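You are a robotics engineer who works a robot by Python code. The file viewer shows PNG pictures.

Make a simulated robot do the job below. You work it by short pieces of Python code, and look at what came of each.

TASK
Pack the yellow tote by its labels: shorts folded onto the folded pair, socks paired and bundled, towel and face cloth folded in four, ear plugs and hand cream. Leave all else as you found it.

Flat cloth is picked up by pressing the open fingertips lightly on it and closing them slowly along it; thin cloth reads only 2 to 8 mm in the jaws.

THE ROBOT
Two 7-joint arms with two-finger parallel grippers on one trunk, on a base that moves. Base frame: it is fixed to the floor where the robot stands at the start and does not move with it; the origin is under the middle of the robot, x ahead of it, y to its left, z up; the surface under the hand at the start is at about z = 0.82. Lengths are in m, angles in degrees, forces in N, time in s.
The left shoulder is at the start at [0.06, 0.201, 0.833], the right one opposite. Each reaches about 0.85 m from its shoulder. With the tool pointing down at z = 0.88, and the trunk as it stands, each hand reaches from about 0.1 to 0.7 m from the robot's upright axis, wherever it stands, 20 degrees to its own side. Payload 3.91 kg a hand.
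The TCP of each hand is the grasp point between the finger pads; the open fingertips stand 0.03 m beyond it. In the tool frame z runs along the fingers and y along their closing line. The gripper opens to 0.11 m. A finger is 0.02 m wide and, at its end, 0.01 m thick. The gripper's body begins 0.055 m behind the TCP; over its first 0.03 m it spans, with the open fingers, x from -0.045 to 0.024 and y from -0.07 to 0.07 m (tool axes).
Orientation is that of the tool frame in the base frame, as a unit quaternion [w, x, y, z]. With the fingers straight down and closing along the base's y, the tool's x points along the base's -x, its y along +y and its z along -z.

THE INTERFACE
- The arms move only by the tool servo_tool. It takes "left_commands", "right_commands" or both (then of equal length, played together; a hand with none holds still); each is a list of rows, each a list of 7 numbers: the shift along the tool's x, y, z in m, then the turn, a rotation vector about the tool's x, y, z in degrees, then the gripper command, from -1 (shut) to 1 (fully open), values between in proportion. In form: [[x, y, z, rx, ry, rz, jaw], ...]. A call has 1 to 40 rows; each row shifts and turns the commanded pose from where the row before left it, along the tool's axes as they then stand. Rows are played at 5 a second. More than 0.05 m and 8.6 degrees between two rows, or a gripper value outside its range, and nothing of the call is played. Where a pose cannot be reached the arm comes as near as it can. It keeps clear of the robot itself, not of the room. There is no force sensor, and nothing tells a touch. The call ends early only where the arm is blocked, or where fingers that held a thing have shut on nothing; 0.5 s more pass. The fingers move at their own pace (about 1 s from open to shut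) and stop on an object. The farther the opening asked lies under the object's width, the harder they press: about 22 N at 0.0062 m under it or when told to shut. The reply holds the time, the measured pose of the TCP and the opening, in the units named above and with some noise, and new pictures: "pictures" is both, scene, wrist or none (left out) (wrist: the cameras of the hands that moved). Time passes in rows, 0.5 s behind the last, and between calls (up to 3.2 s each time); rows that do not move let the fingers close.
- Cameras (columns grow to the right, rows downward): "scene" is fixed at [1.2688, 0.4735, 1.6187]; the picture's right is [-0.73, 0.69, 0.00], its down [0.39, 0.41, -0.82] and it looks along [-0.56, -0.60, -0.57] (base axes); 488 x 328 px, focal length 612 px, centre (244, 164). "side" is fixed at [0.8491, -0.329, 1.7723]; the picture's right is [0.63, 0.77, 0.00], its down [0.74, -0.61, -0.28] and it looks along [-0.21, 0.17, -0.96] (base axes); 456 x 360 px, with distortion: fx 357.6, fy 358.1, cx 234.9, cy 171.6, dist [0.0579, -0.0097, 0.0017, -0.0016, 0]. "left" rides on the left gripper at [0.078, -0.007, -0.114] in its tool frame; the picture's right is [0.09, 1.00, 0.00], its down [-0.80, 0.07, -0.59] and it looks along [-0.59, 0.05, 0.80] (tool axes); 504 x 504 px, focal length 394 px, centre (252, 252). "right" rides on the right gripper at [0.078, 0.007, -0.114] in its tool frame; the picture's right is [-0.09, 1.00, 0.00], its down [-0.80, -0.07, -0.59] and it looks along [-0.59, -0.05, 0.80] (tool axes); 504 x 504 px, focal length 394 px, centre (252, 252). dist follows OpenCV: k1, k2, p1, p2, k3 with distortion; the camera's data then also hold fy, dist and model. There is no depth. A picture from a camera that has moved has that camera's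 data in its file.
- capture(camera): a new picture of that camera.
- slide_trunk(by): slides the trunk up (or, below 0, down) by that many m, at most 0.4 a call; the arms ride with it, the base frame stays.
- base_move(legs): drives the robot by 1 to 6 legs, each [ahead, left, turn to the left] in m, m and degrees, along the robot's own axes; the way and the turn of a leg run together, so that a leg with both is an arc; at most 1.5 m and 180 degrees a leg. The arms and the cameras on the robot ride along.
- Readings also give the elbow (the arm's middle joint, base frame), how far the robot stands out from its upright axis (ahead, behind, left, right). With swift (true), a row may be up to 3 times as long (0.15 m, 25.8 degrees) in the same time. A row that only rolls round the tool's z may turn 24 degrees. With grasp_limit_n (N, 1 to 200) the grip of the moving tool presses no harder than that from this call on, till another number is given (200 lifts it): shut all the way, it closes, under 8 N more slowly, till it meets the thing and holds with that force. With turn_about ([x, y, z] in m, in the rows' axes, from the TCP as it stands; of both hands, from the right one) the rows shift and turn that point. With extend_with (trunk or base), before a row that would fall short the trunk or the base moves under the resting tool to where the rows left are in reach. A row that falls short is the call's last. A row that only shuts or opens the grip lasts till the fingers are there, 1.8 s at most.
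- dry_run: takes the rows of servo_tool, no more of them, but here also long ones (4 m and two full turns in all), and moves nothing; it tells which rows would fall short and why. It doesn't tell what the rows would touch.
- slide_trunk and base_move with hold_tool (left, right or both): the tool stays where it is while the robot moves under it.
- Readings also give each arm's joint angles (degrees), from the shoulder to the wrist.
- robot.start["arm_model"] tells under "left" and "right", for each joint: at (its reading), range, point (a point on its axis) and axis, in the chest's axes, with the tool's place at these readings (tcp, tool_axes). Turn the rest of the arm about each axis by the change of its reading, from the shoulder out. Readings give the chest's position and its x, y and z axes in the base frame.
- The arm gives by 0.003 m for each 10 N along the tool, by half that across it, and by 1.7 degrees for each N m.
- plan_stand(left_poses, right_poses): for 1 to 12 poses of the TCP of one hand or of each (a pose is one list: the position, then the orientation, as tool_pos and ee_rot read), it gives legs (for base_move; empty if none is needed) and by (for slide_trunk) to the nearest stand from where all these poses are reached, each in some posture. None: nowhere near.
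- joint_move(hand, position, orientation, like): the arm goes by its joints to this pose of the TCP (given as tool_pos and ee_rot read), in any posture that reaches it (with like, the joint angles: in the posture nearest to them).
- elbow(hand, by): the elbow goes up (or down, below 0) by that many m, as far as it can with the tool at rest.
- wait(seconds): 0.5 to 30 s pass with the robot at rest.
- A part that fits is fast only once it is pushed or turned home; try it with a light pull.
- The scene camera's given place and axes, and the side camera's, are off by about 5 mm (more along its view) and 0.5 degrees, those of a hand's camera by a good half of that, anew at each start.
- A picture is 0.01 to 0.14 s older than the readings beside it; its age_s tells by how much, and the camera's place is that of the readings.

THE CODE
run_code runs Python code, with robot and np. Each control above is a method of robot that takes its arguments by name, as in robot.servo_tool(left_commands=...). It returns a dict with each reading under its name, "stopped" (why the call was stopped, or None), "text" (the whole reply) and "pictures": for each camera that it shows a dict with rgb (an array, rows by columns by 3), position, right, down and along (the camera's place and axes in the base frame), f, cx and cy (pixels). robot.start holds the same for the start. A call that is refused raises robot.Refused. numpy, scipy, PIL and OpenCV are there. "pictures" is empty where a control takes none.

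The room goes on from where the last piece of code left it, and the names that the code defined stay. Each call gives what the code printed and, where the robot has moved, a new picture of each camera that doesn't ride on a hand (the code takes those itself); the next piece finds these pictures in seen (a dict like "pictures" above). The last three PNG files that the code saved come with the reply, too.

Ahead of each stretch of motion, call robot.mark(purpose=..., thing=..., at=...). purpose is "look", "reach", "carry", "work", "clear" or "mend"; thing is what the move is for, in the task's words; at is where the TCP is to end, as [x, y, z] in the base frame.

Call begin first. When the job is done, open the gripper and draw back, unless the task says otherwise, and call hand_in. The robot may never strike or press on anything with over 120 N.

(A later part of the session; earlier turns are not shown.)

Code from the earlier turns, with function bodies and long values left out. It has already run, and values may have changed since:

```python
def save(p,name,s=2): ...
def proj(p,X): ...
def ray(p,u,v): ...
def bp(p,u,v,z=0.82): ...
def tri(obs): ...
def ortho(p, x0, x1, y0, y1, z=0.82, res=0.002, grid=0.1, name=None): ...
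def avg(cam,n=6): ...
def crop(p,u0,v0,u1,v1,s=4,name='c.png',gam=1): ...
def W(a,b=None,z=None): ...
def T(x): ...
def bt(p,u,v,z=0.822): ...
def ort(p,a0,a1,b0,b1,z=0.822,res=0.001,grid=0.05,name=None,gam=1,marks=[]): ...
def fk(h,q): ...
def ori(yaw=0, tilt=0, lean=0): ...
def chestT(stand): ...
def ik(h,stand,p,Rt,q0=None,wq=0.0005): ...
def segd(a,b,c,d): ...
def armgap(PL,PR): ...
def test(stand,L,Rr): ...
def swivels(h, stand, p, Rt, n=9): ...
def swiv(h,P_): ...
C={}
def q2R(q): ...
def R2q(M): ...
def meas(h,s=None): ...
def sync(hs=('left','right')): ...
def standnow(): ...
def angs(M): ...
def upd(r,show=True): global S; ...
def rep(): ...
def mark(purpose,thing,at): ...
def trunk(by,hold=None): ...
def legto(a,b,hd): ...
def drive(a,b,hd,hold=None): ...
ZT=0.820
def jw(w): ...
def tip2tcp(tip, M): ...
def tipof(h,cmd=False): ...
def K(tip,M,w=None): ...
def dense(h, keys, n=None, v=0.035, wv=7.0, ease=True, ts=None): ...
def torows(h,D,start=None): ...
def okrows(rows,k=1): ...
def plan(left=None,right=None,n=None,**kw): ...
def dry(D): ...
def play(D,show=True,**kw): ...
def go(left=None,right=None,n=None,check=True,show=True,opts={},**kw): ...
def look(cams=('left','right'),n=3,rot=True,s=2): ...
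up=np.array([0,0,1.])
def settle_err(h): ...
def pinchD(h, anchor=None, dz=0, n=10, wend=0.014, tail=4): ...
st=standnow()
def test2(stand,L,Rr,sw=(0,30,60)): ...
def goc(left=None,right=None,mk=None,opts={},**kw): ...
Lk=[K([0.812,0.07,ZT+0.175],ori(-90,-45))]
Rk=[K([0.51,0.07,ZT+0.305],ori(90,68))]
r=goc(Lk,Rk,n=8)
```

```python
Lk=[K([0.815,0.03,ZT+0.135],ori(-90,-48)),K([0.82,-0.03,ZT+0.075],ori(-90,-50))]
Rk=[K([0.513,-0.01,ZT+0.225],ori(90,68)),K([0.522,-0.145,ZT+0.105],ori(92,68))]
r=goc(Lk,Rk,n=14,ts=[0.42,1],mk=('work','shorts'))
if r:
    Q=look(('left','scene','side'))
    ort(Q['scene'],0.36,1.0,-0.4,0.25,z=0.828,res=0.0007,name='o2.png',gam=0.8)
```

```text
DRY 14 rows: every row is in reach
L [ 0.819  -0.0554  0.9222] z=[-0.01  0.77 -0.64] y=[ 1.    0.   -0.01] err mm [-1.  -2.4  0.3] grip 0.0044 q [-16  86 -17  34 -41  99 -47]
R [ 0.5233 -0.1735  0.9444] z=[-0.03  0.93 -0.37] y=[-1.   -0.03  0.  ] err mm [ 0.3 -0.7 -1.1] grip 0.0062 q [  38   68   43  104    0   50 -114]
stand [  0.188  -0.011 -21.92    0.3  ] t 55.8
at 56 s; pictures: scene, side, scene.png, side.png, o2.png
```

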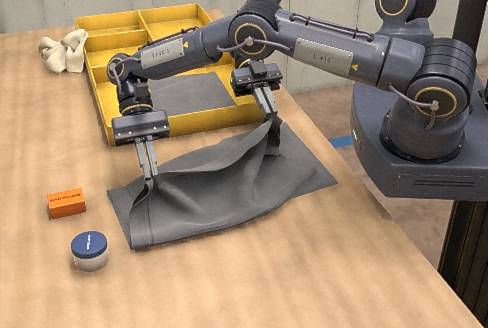

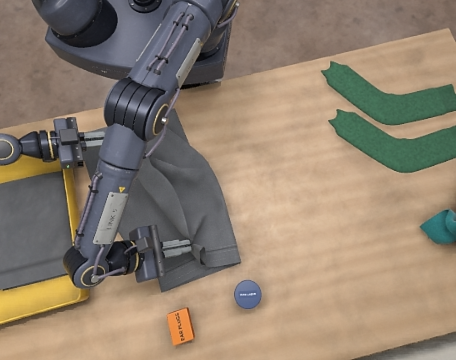

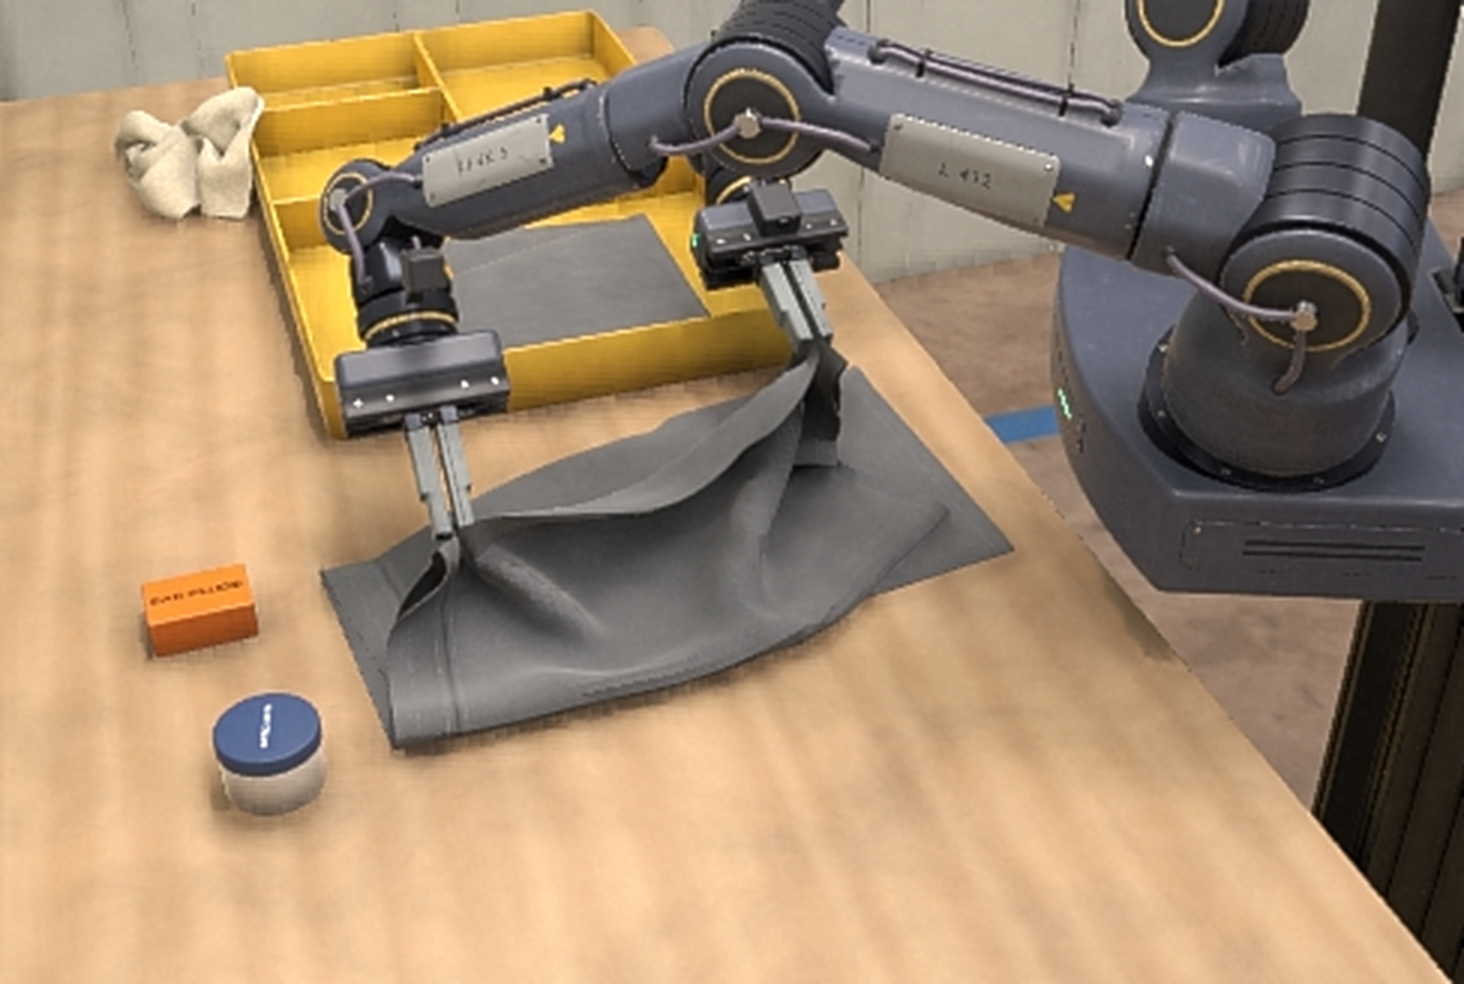

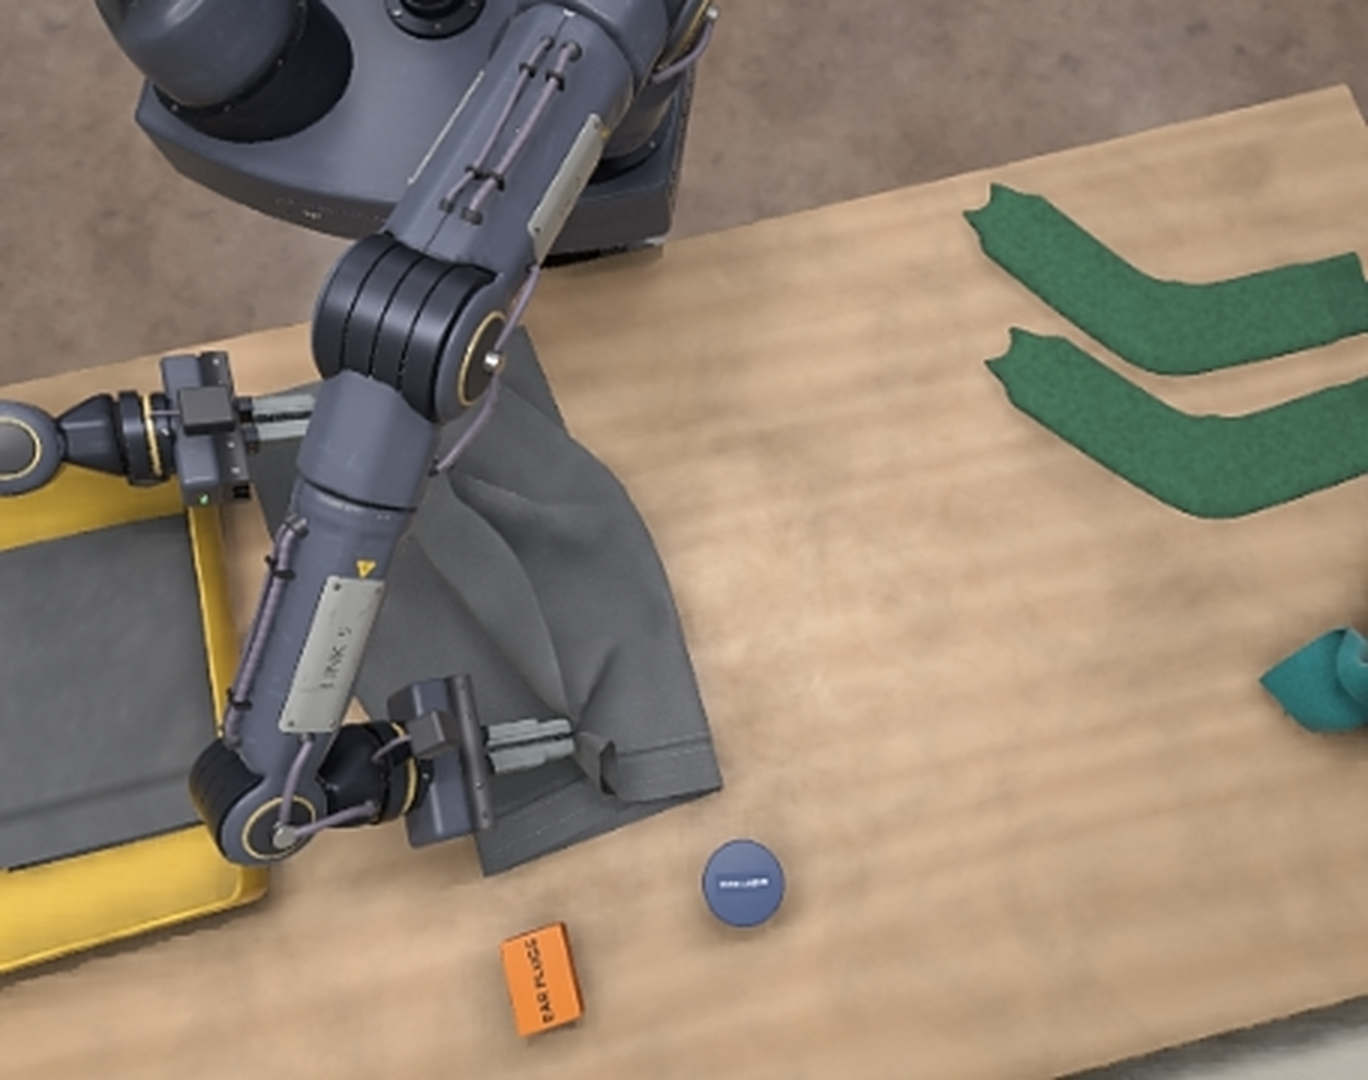

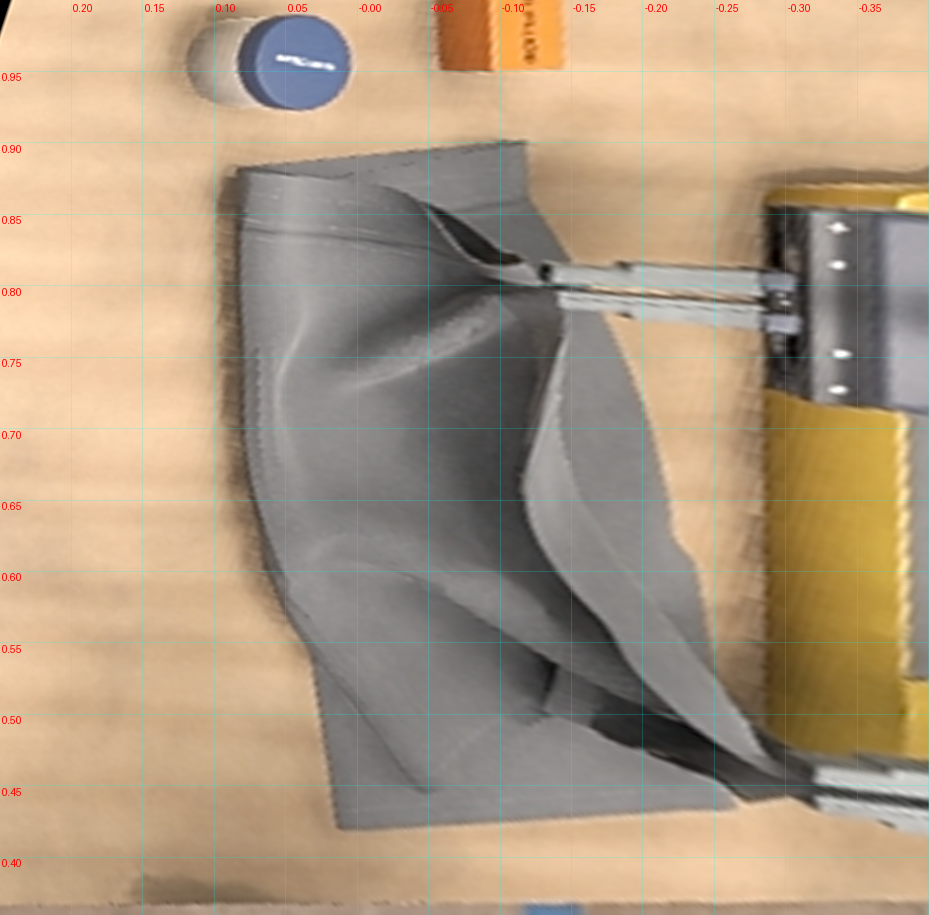

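```python
Lk=[K([0.825,-0.085,ZT+0.035],ori(-90,-33))]
Rk=[K([0.522,-0.22,ZT+0.055],ori(93,60))]
test2(standnow(),Lk[0][:2],Rk[0][:2])
r=goc(Lk,Rk,n=7)
if r:
    Q=look(('left','scene','side'))
    ort(Q['scene'],0.36,1.0,-0.4,0.25,z=0.828,res=0.0007,name='side.png',gam=0.8)
```

```text
ext [0.631, 0.439] gap [(0, 0.153), (30, 0.153), (60, 0.153)] [-11.  88.   0.  28. -46.  93. -45.] [  13.   59.   -1.   95.   32.   63. -148.]
DRY 7 rows: every row is in reach
L [ 0.8244 -0.1036  0.8859] z=[-0.01  0.54 -0.84] y=[ 1.    0.   -0.01] err mm [-0.6 -2.3  0.3] grip 0.0044 q [-14  87 -10  30 -35  90 -46]
R [ 0.5244 -0.2457  0.897 ] z=[-0.05  0.87 -0.49] y=[-1.   -0.05  0.  ] err mm [ 1.   0.3 -1.7] grip 0.0062 q [  40   67   38   96   -6   57 -118]
stand [  0.188  -0.011 -21.92    0.3  ] t 57.7
at 58 s; pictures: scene, side, left.png, scene.png, side.png
```

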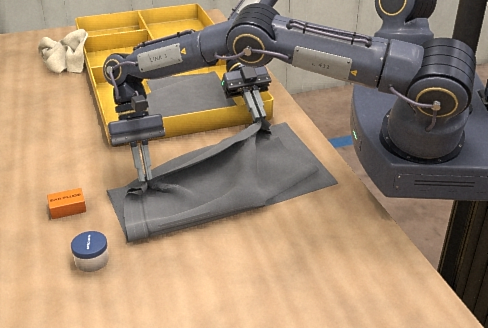

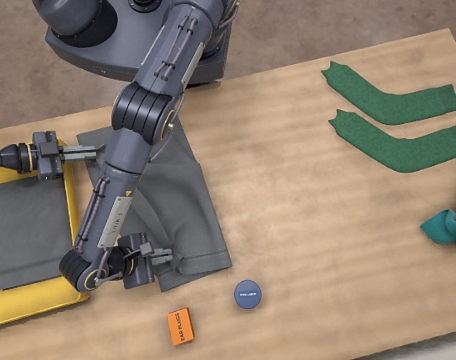

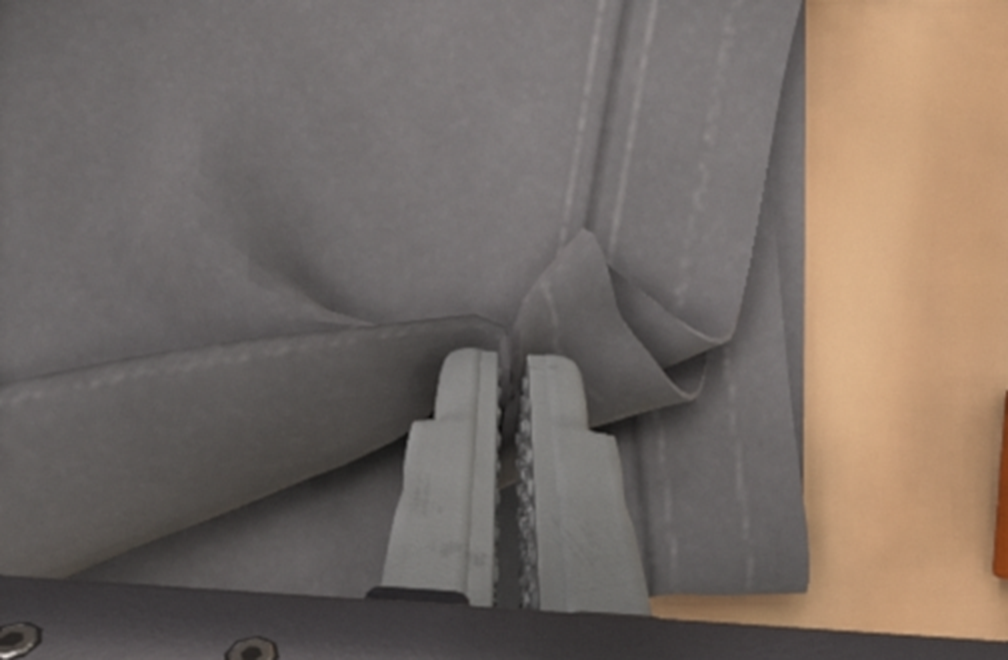

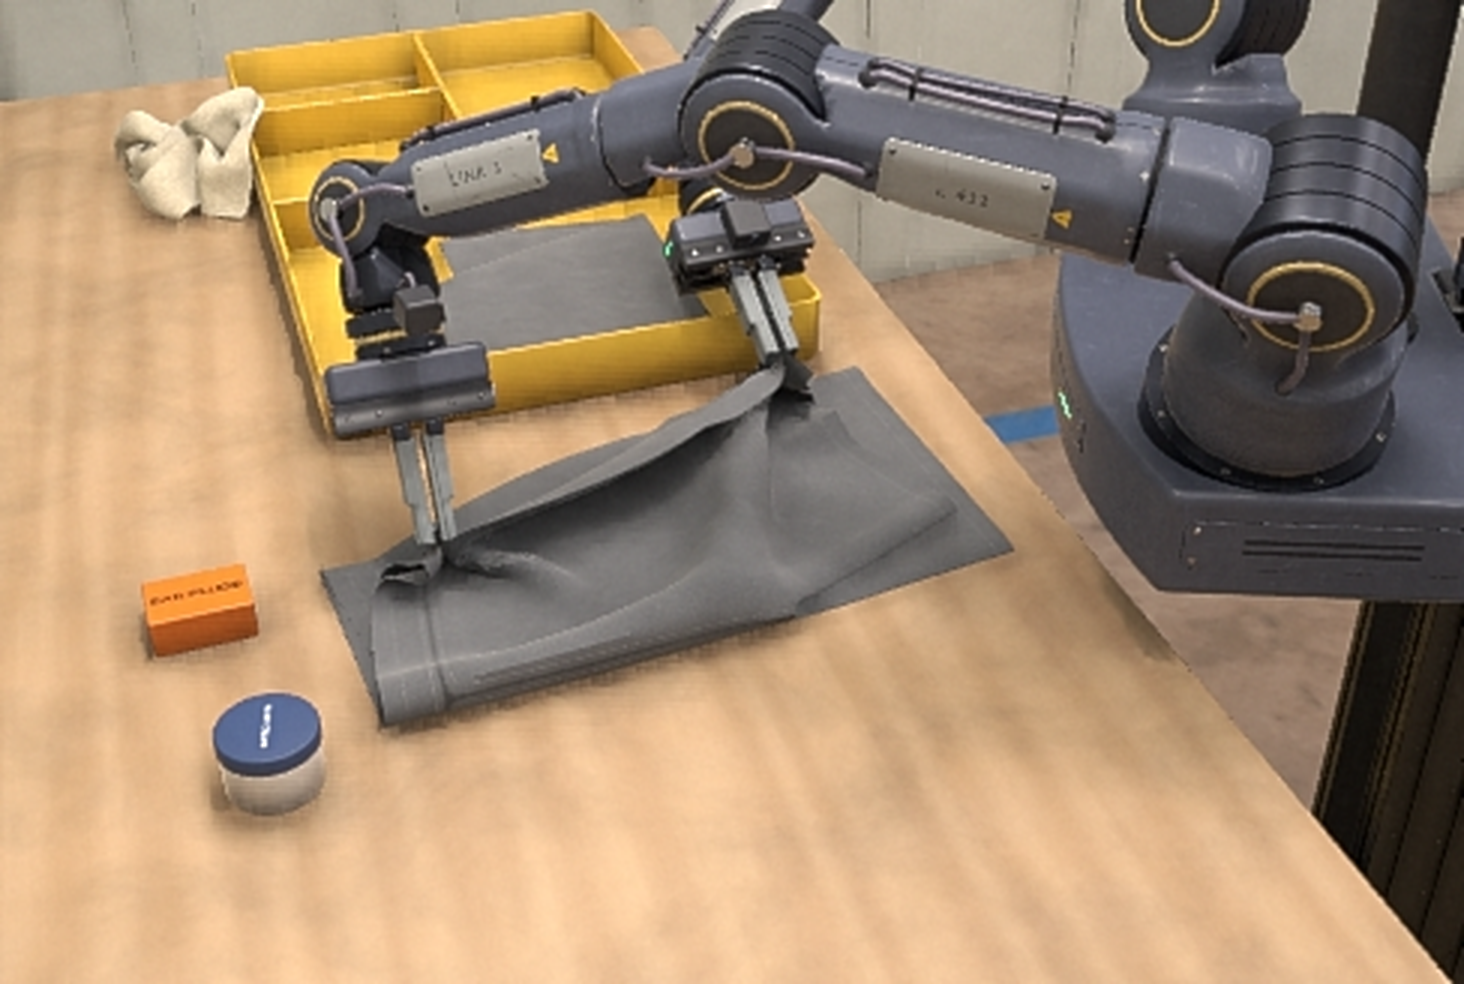

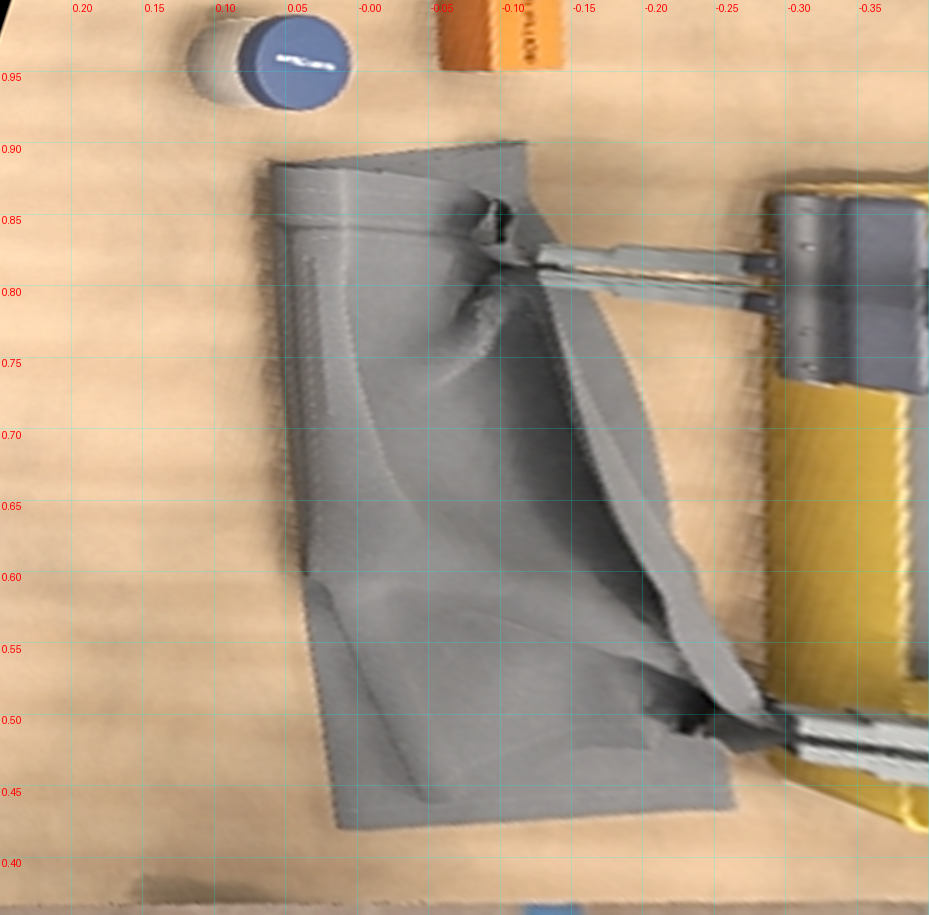

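```python
tl,tr=tipof('left',True),tipof('right',True); Ml,Mr=C['left'][1],C['right'][1]
Lk=[K(tl,Ml,0.06),K(tl+[0,-0.015,0.05],ori(-90,-20),0.07)]
Rk=[K(tr,Mr,0.06),K(tr+[0.0,-0.04,0.05],ori(93,45),0.07)]
r=goc(Lk,Rk,n=10,ts=[0.5,1],mk=('clear','shorts'))
if r:
    Q=look(('left','scene','side'))
```

```text
DRY 10 rows: every row is in reach
L [ 0.8238 -0.1128  0.9364] z=[-0.01  0.35 -0.94] y=[ 1.    0.   -0.01] err mm [-1.2 -2.5 -0.2] grip 0.0692 q [-13  74  -6  43 -31  82 -47]
R [ 0.5238 -0.2807  0.9518] z=[-0.04  0.71 -0.7 ] y=[-1.   -0.05  0.  ] err mm [ 0.7  0.4 -1.5] grip 0.0697 q [  34   50   36  101   -8   56 -110]
stand [  0.188  -0.011 -21.92    0.299] t 70.7
at 71 s; pictures: scene, side, left.png, scene.png, side.png
```

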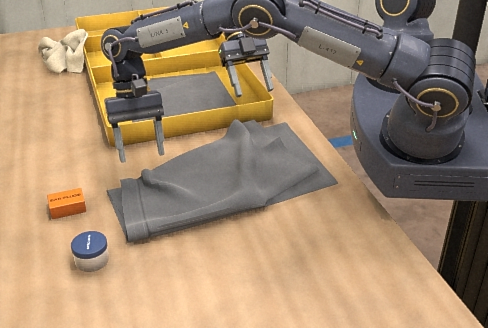

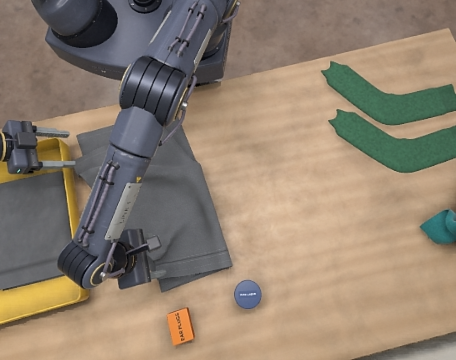

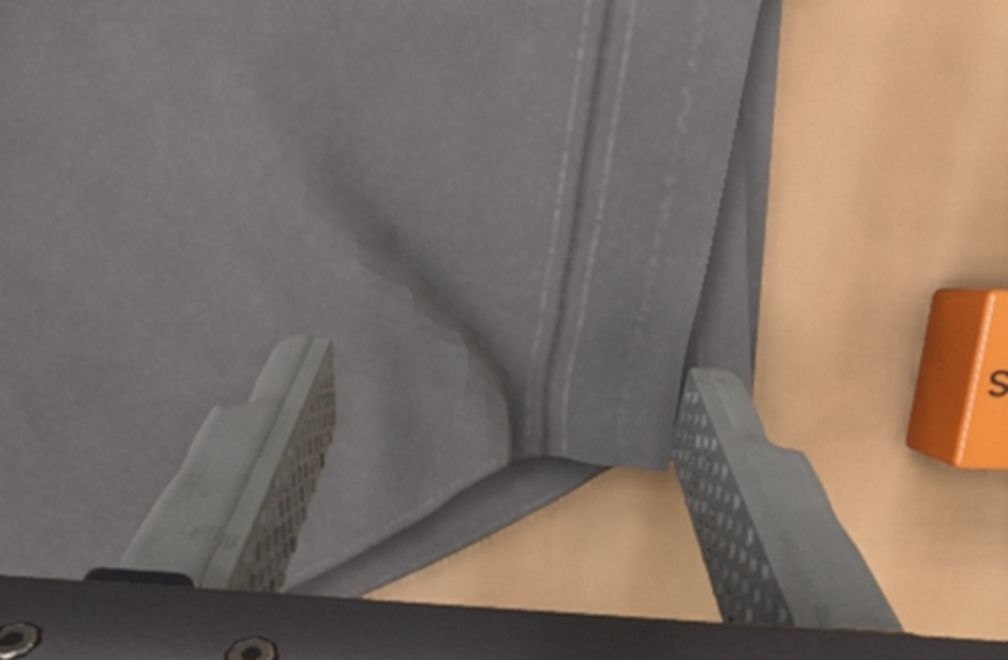

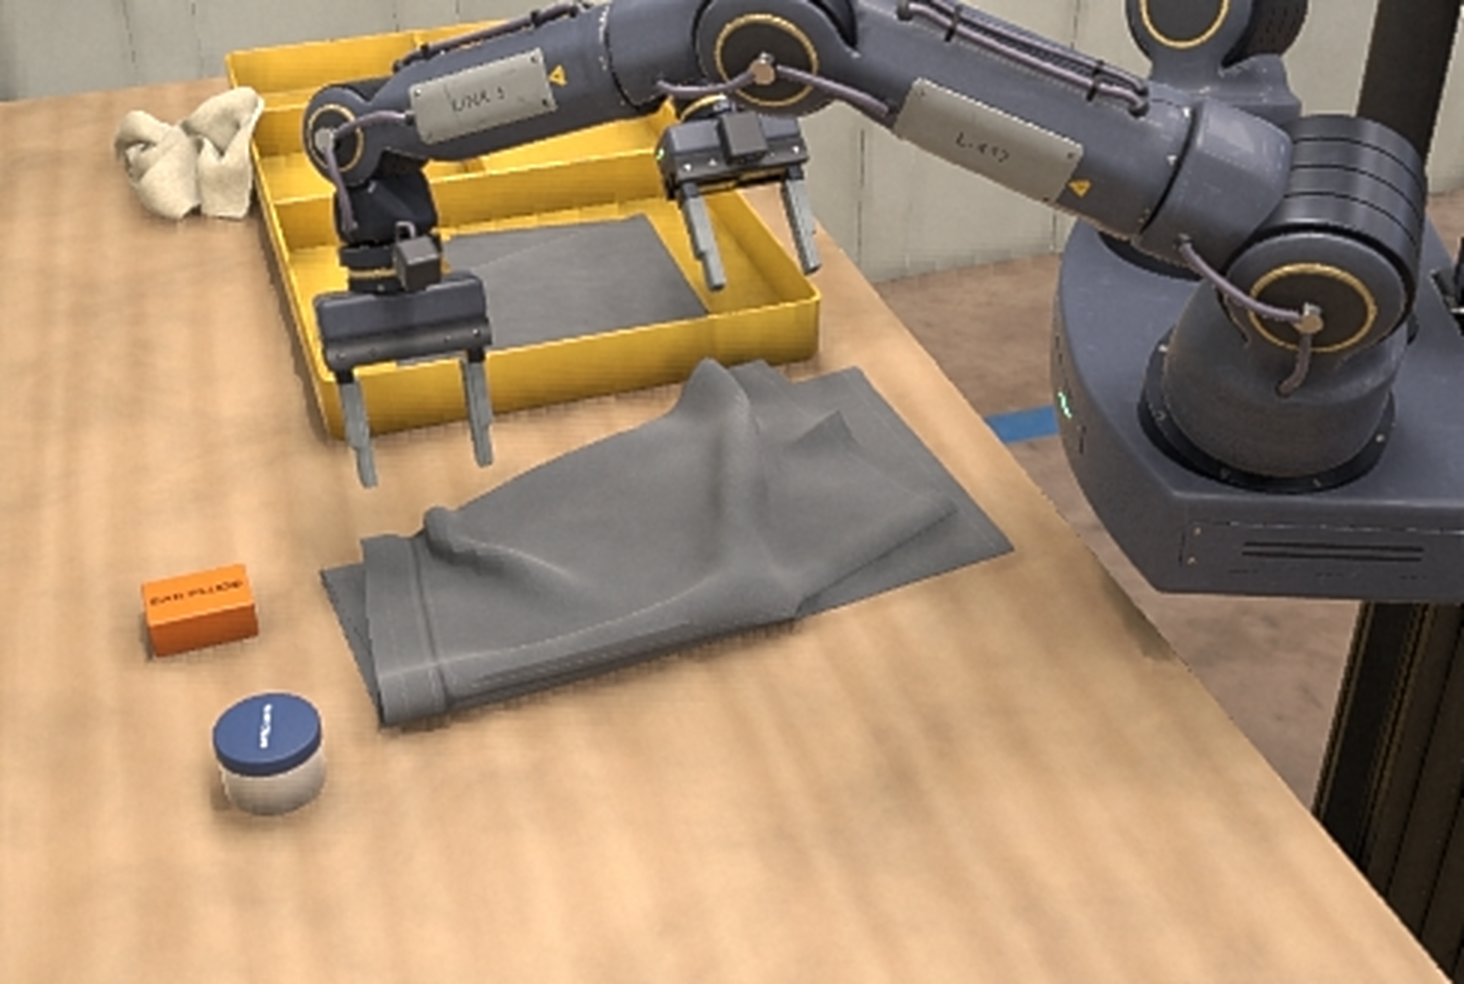

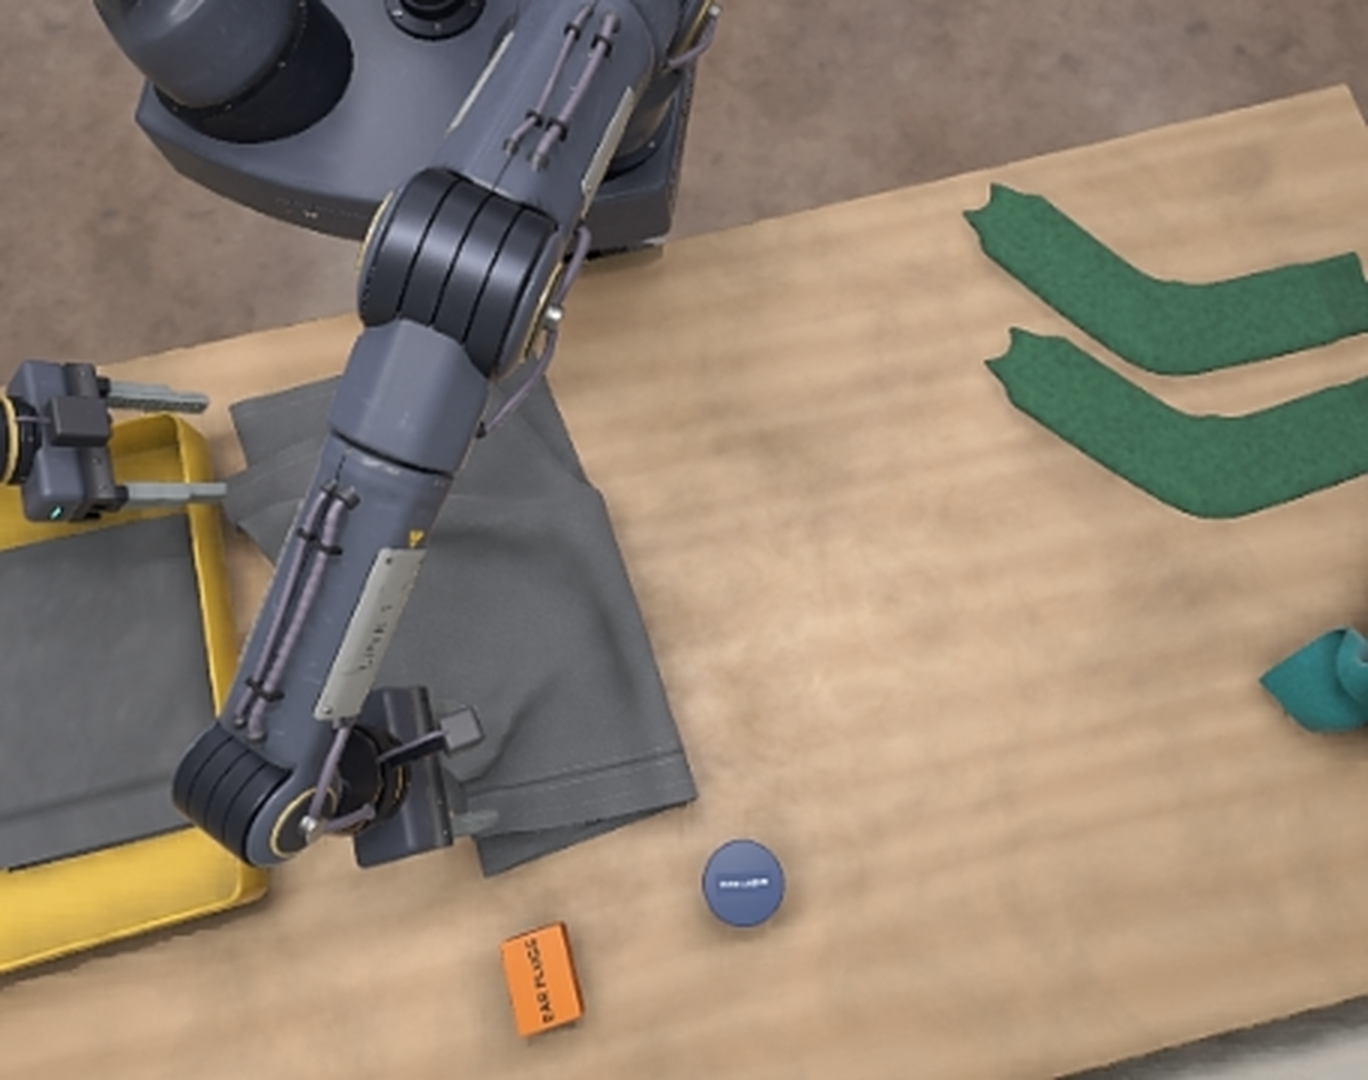

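```python
Lk=[K([0.645,0.02,ZT+0.07],ori(-90,0),0.08)]
Rk=[K([0.645,-0.195,ZT+0.07],ori(90,0),0.08)]
test2(standnow(),Lk[0][:2],Rk[0][:2])
r=goc(Lk,Rk,mk=('reach','shorts'))
if r:
    Q=look(('scene','side','left','right'))
    ort(Q['side'],0.36,1.0,-0.4,0.25,z=0.828,res=0.0007,name='side.png',gam=0.8)
```

```text
ext [0.354, 0.478] gap [(0, 0.105), (30, 0.105), (60, 0.105)] [ -0.  38.  -0. 114. -38.  34. -36.] [-22.  59.   2.  85. -28.  48. -68.]
DRY 8 rows: every row is in reach
L [0.6441 0.0184 0.9205] z=[-0. -0. -1.] y=[ 1.  0. -0.] err mm [-0.9 -1.6  0.5] grip 0.0790 q [ -4  37  -5 115 -33  32 -39]
R [ 0.6465 -0.1943  0.919 ] z=[-0.    0.01 -1.  ] y=[-1. -0.  0.] err mm [ 1.5  0.7 -1. ] grip 0.0798 q [-18  58   8  86 -33  49 -64]
stand [  0.188  -0.011 -21.92    0.299] t 73.1
at 73 s; pictures: scene, side, left.png, right.png, side.png
```

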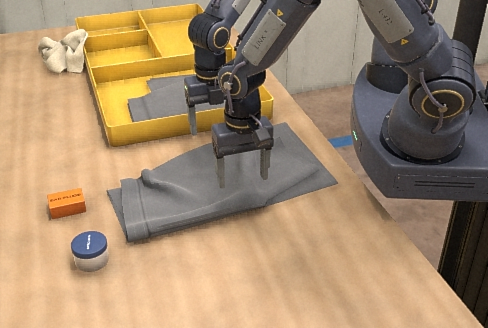

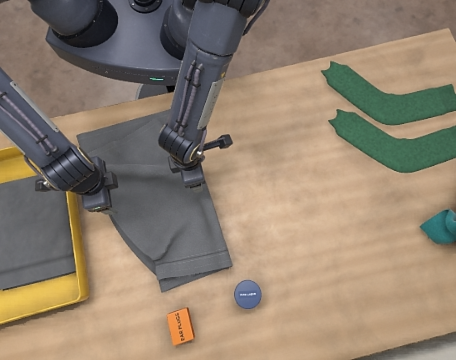

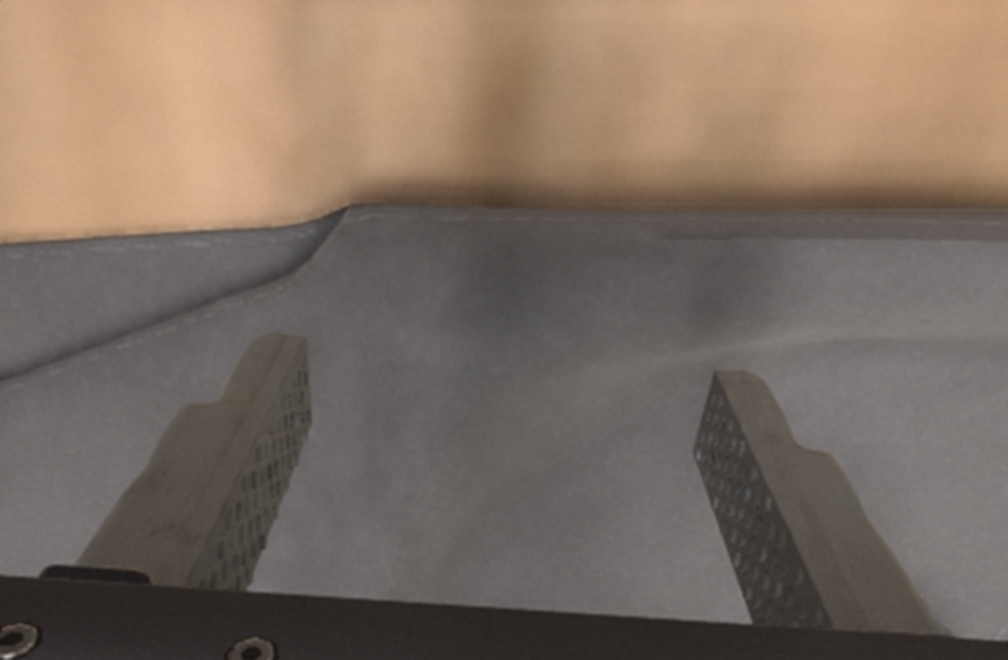

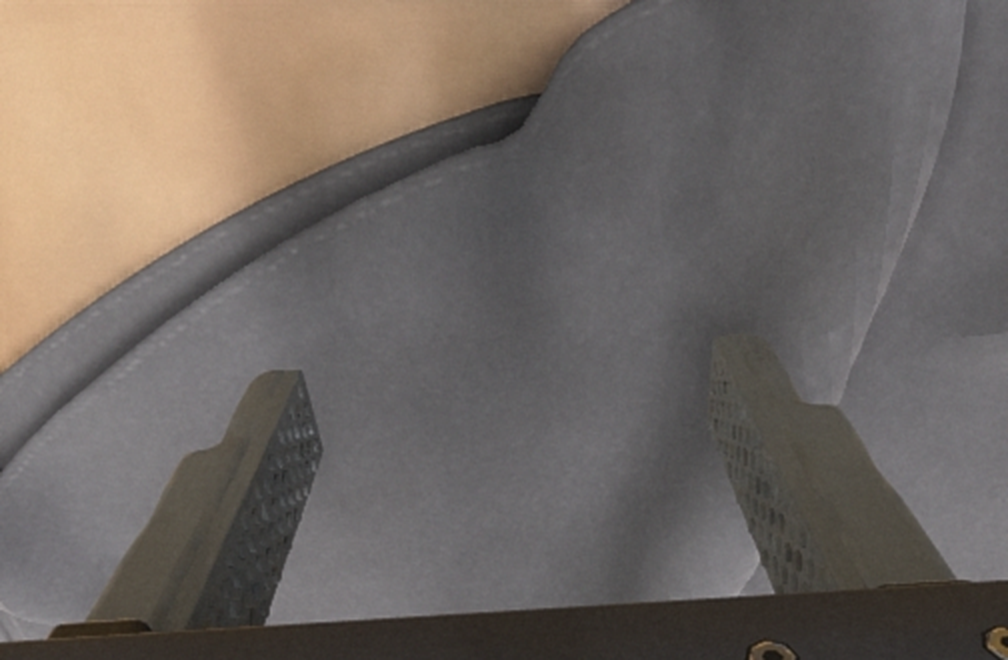

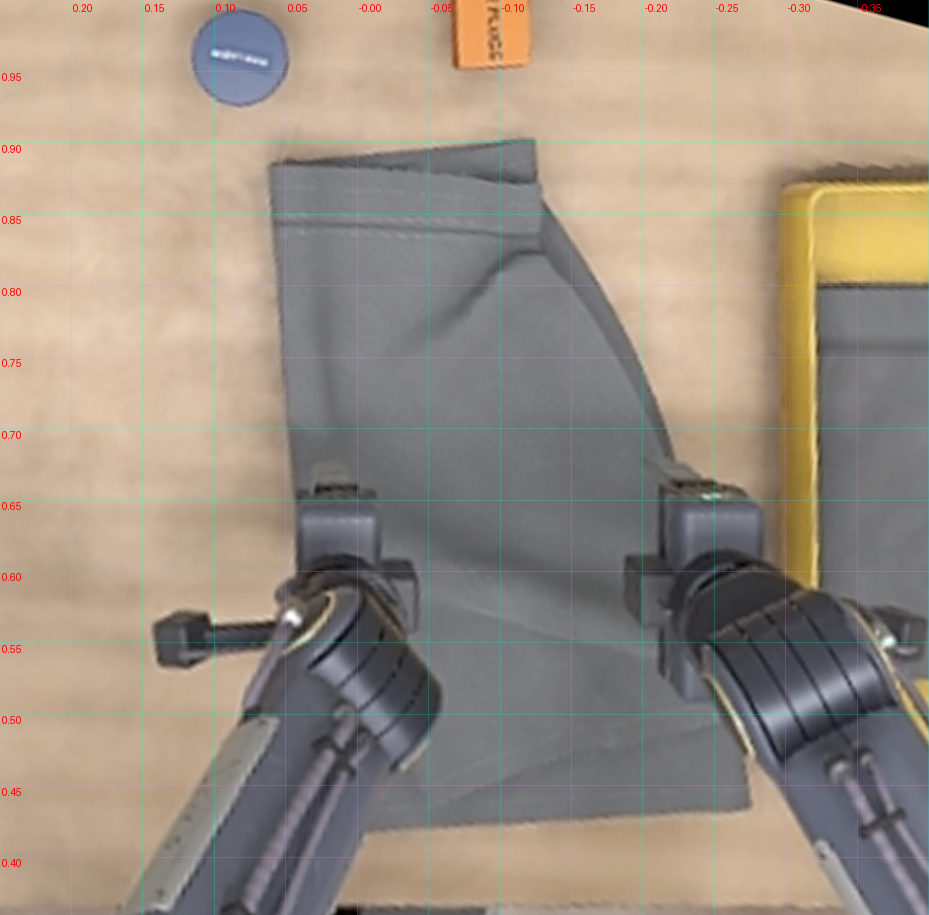

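```python
def touch(tips,Ms,ws=None,z0=0.008,step=0.002,want=1.8,zmin=-0.002,n0=None):
    # lower until the height error shows a light press
    base={h:settle_err(h)[2] for h in tips}
    go(show=False,n=n0,**{h:[K(np.array(t)+up*z0,Ms[h],None if ws is None else ws[h])] for h,t in tips.items()})
    zz={h:z0 for h in tips}
    for i in range(8):
        e={h:settle_err(h)[2]-base[h] for h in tips}; print(zz,{h:round(float(x),1) for h,x in e.items()})
        k={}
        for h,t in tips.items():
            if e[h]<want and zz[h]>zmin:
                zz[h]-=step; k[h]=[K(np.array(t)+up*zz[h],Ms[h])]
        if not k: break
        go(n=1,show=False,**k)
tips={'left':[0.652,0.012,ZT],'right':[0.663,-0.178,ZT]}; Ms={'left':ori(-86.5,0),'right':ori(93.5,0)}
touch(tips,Ms,{'left':0.09,'right':0.09},z0=0.003,n0=6)
play({'left':pinchD('left',None,n=12),'right':pinchD('right',None,n=12)})
Q=look(('scene','left','right'))
```

```text
{'left': 0.003, 'right': 0.003} {'left': 1.7, 'right': 2.3}
{'left': 0.001, 'right': 0.003} {'left': 3.2, 'right': 2.4}
STOPPED: stopped in row 11 (left hand): the held thing left the tool; the commanded pose is now the measured one
clock: 82.4
left_tool_pos: [0.594, -0.2675, 0.856]
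left_ee_rot: [0.002, 0.826, 0.564, -0.004]
left_grip_width: 0.0208
left_joint angles: [-4.8, 48.7, -9.0, 111.7, -34.7, 23.0, -33.2]
left_elbow: [0.568, -0.143, 1.348]
right_tool_pos: [0.5273, -0.4414, 0.8553]
right_ee_rot: [0.005, -0.562, 0.827, -0.001]
right_grip_width: 0.0208
right_joint angles: [-18.6, 68.8, 6.6, 80.0, -36.0, 44.7, -65.0]
right_elbow: [0.302, -0.454, 1.281]
left joints allow a turn about the tool's z of: [160.0, -290.0]
right joints allow a turn about the tool's z of: [300.0, -120.0]
trunk travel left (down, up): [-0.576, 0.014]
robot x, y, heading: [0.1654, -0.0894, -47.0]
stands out: [0.56, 0.29, 0.32, 0.29]
chest position: [0.1682, -0.0918, 1.1314]
chest axes: [[0.6836, -0.7298, -0.0022], [0.7298, 0.6836, -0.0004], [0.0018, -0.0013, 1.0]]
stopped in row 11 (left hand): the held thing left the tool; the commanded pose is now the measured one
L [0.6514 0.0095 0.856 ] z=[-0.   -0.01 -1.  ] y=[ 1.    0.07 -0.  ] err mm [-0.6 -2.5  5. ] grip 0.0208 q [ -5  49  -9 112 -35  23 -33]
R [ 0.6647 -0.1763  0.8553] z=[ 0.01  0.01 -1.  ] y=[-1.   -0.06 -0.01] err mm [1.7 1.7 2.3] grip 0.0208 q [-19  69   7  80 -36  45 -65]
stand [  0.188  -0.011 -21.92    0.299] t 82.4
at 82 s; pictures: scene, side, scene.png, left.png, right.png
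```

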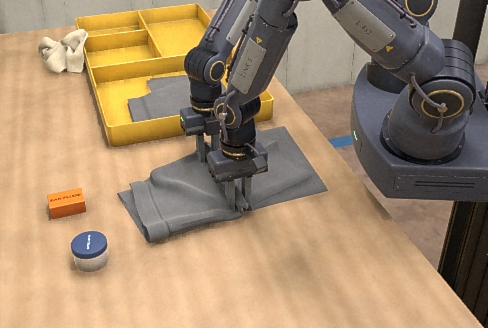

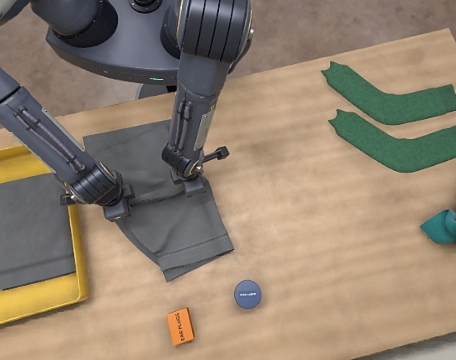

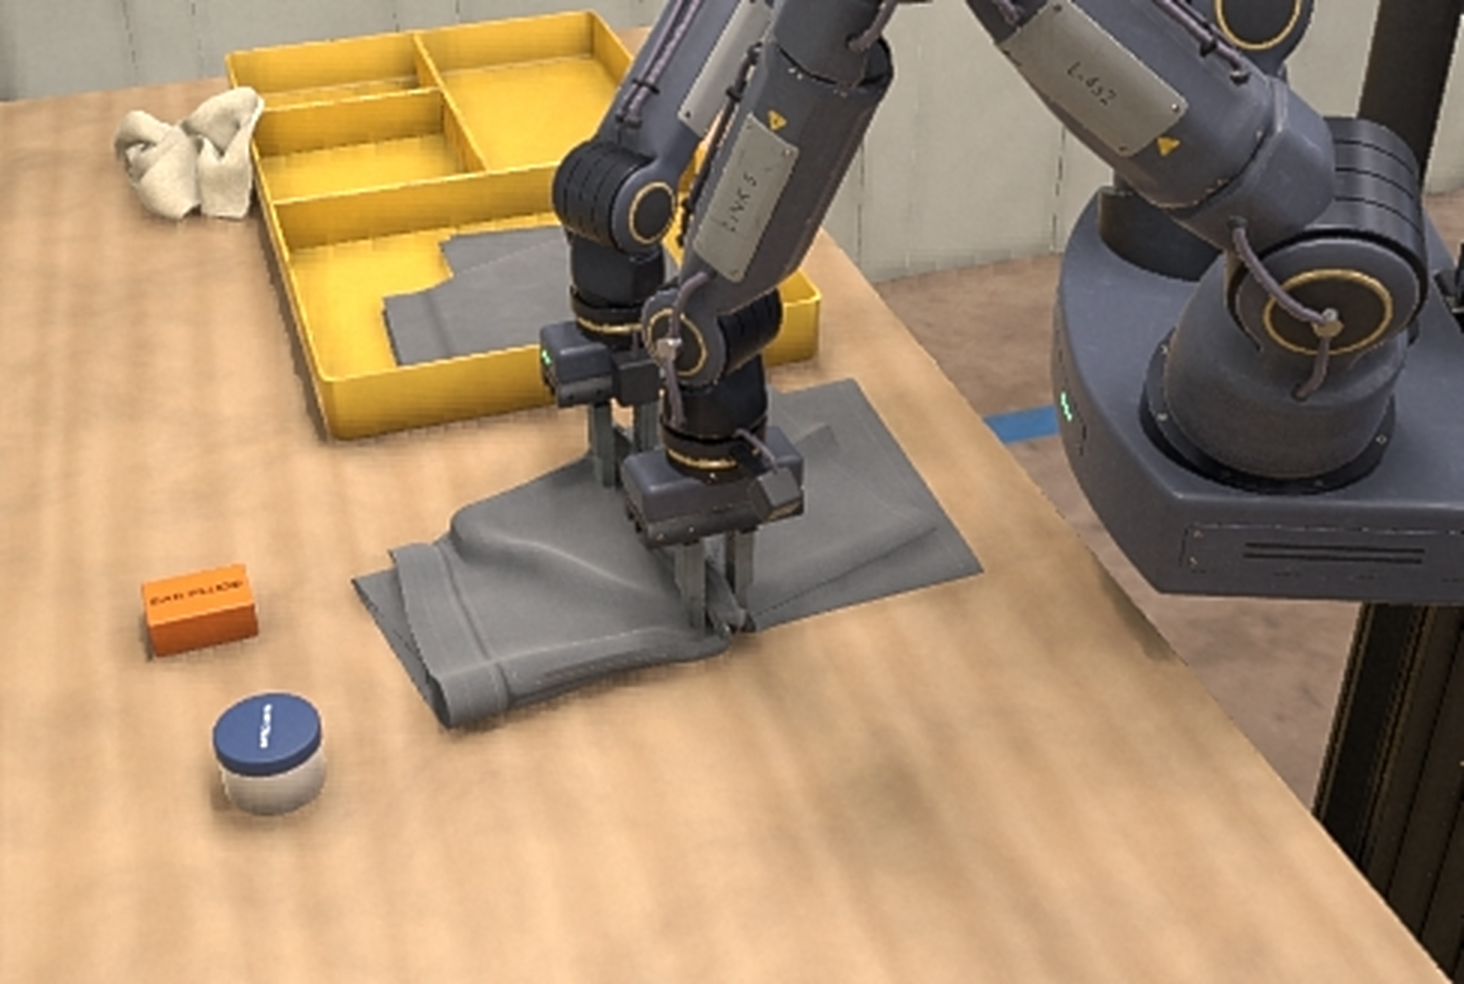

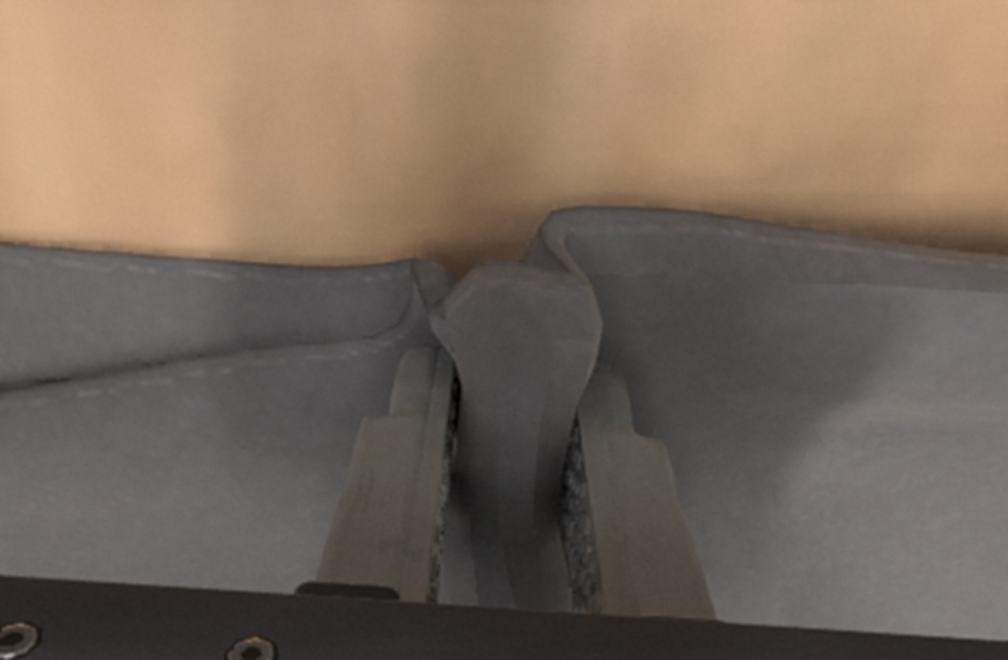

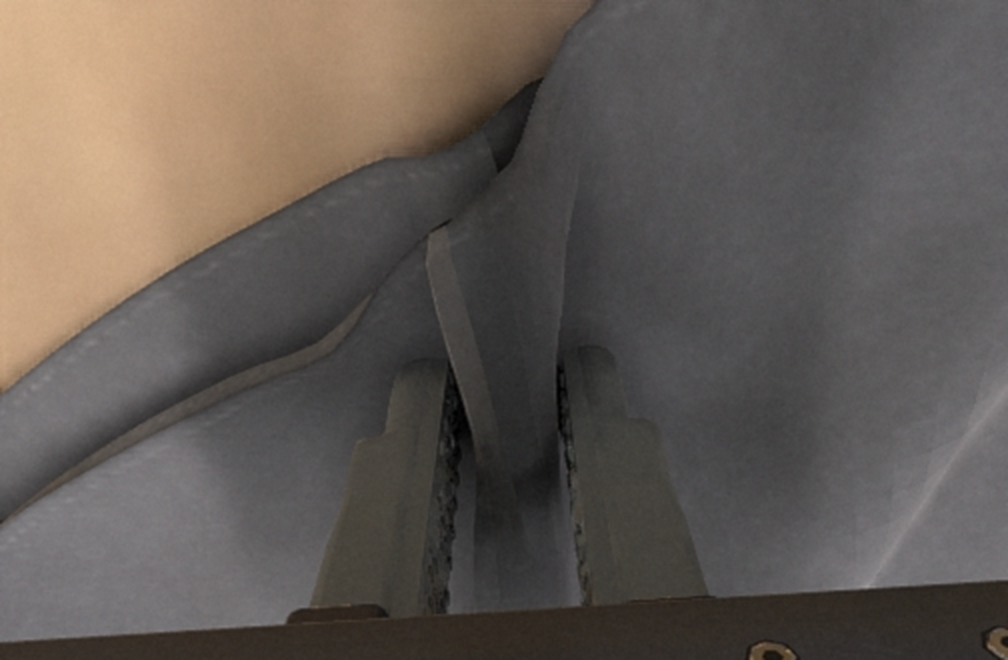

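```python
D={h:[(C[h][0]-up*0.001,C[h][1],-1.0)]*4 for h in('left','right')}
play(D)
Q=look(('left','right'))
```

```text
L [0.6522 0.0085 0.8563] z=[-0.   -0.01 -1.  ] y=[ 1.    0.07 -0.  ] err mm [ 0.8 -1.   1.3] grip 0.0088 q [ -5  49  -9 111 -34  23 -33]
R [ 0.6644 -0.1762  0.8547] z=[ 0.    0.01 -1.  ] y=[-1.   -0.06 -0.  ] err mm [-0.3  0.1  0.4] grip 0.0078 q [-18  69   7  80 -36  45 -65]
stand [  0.188  -0.011 -21.92    0.299] t 83.6
at 84 s; pictures: scene, side, left.png, right.png
```

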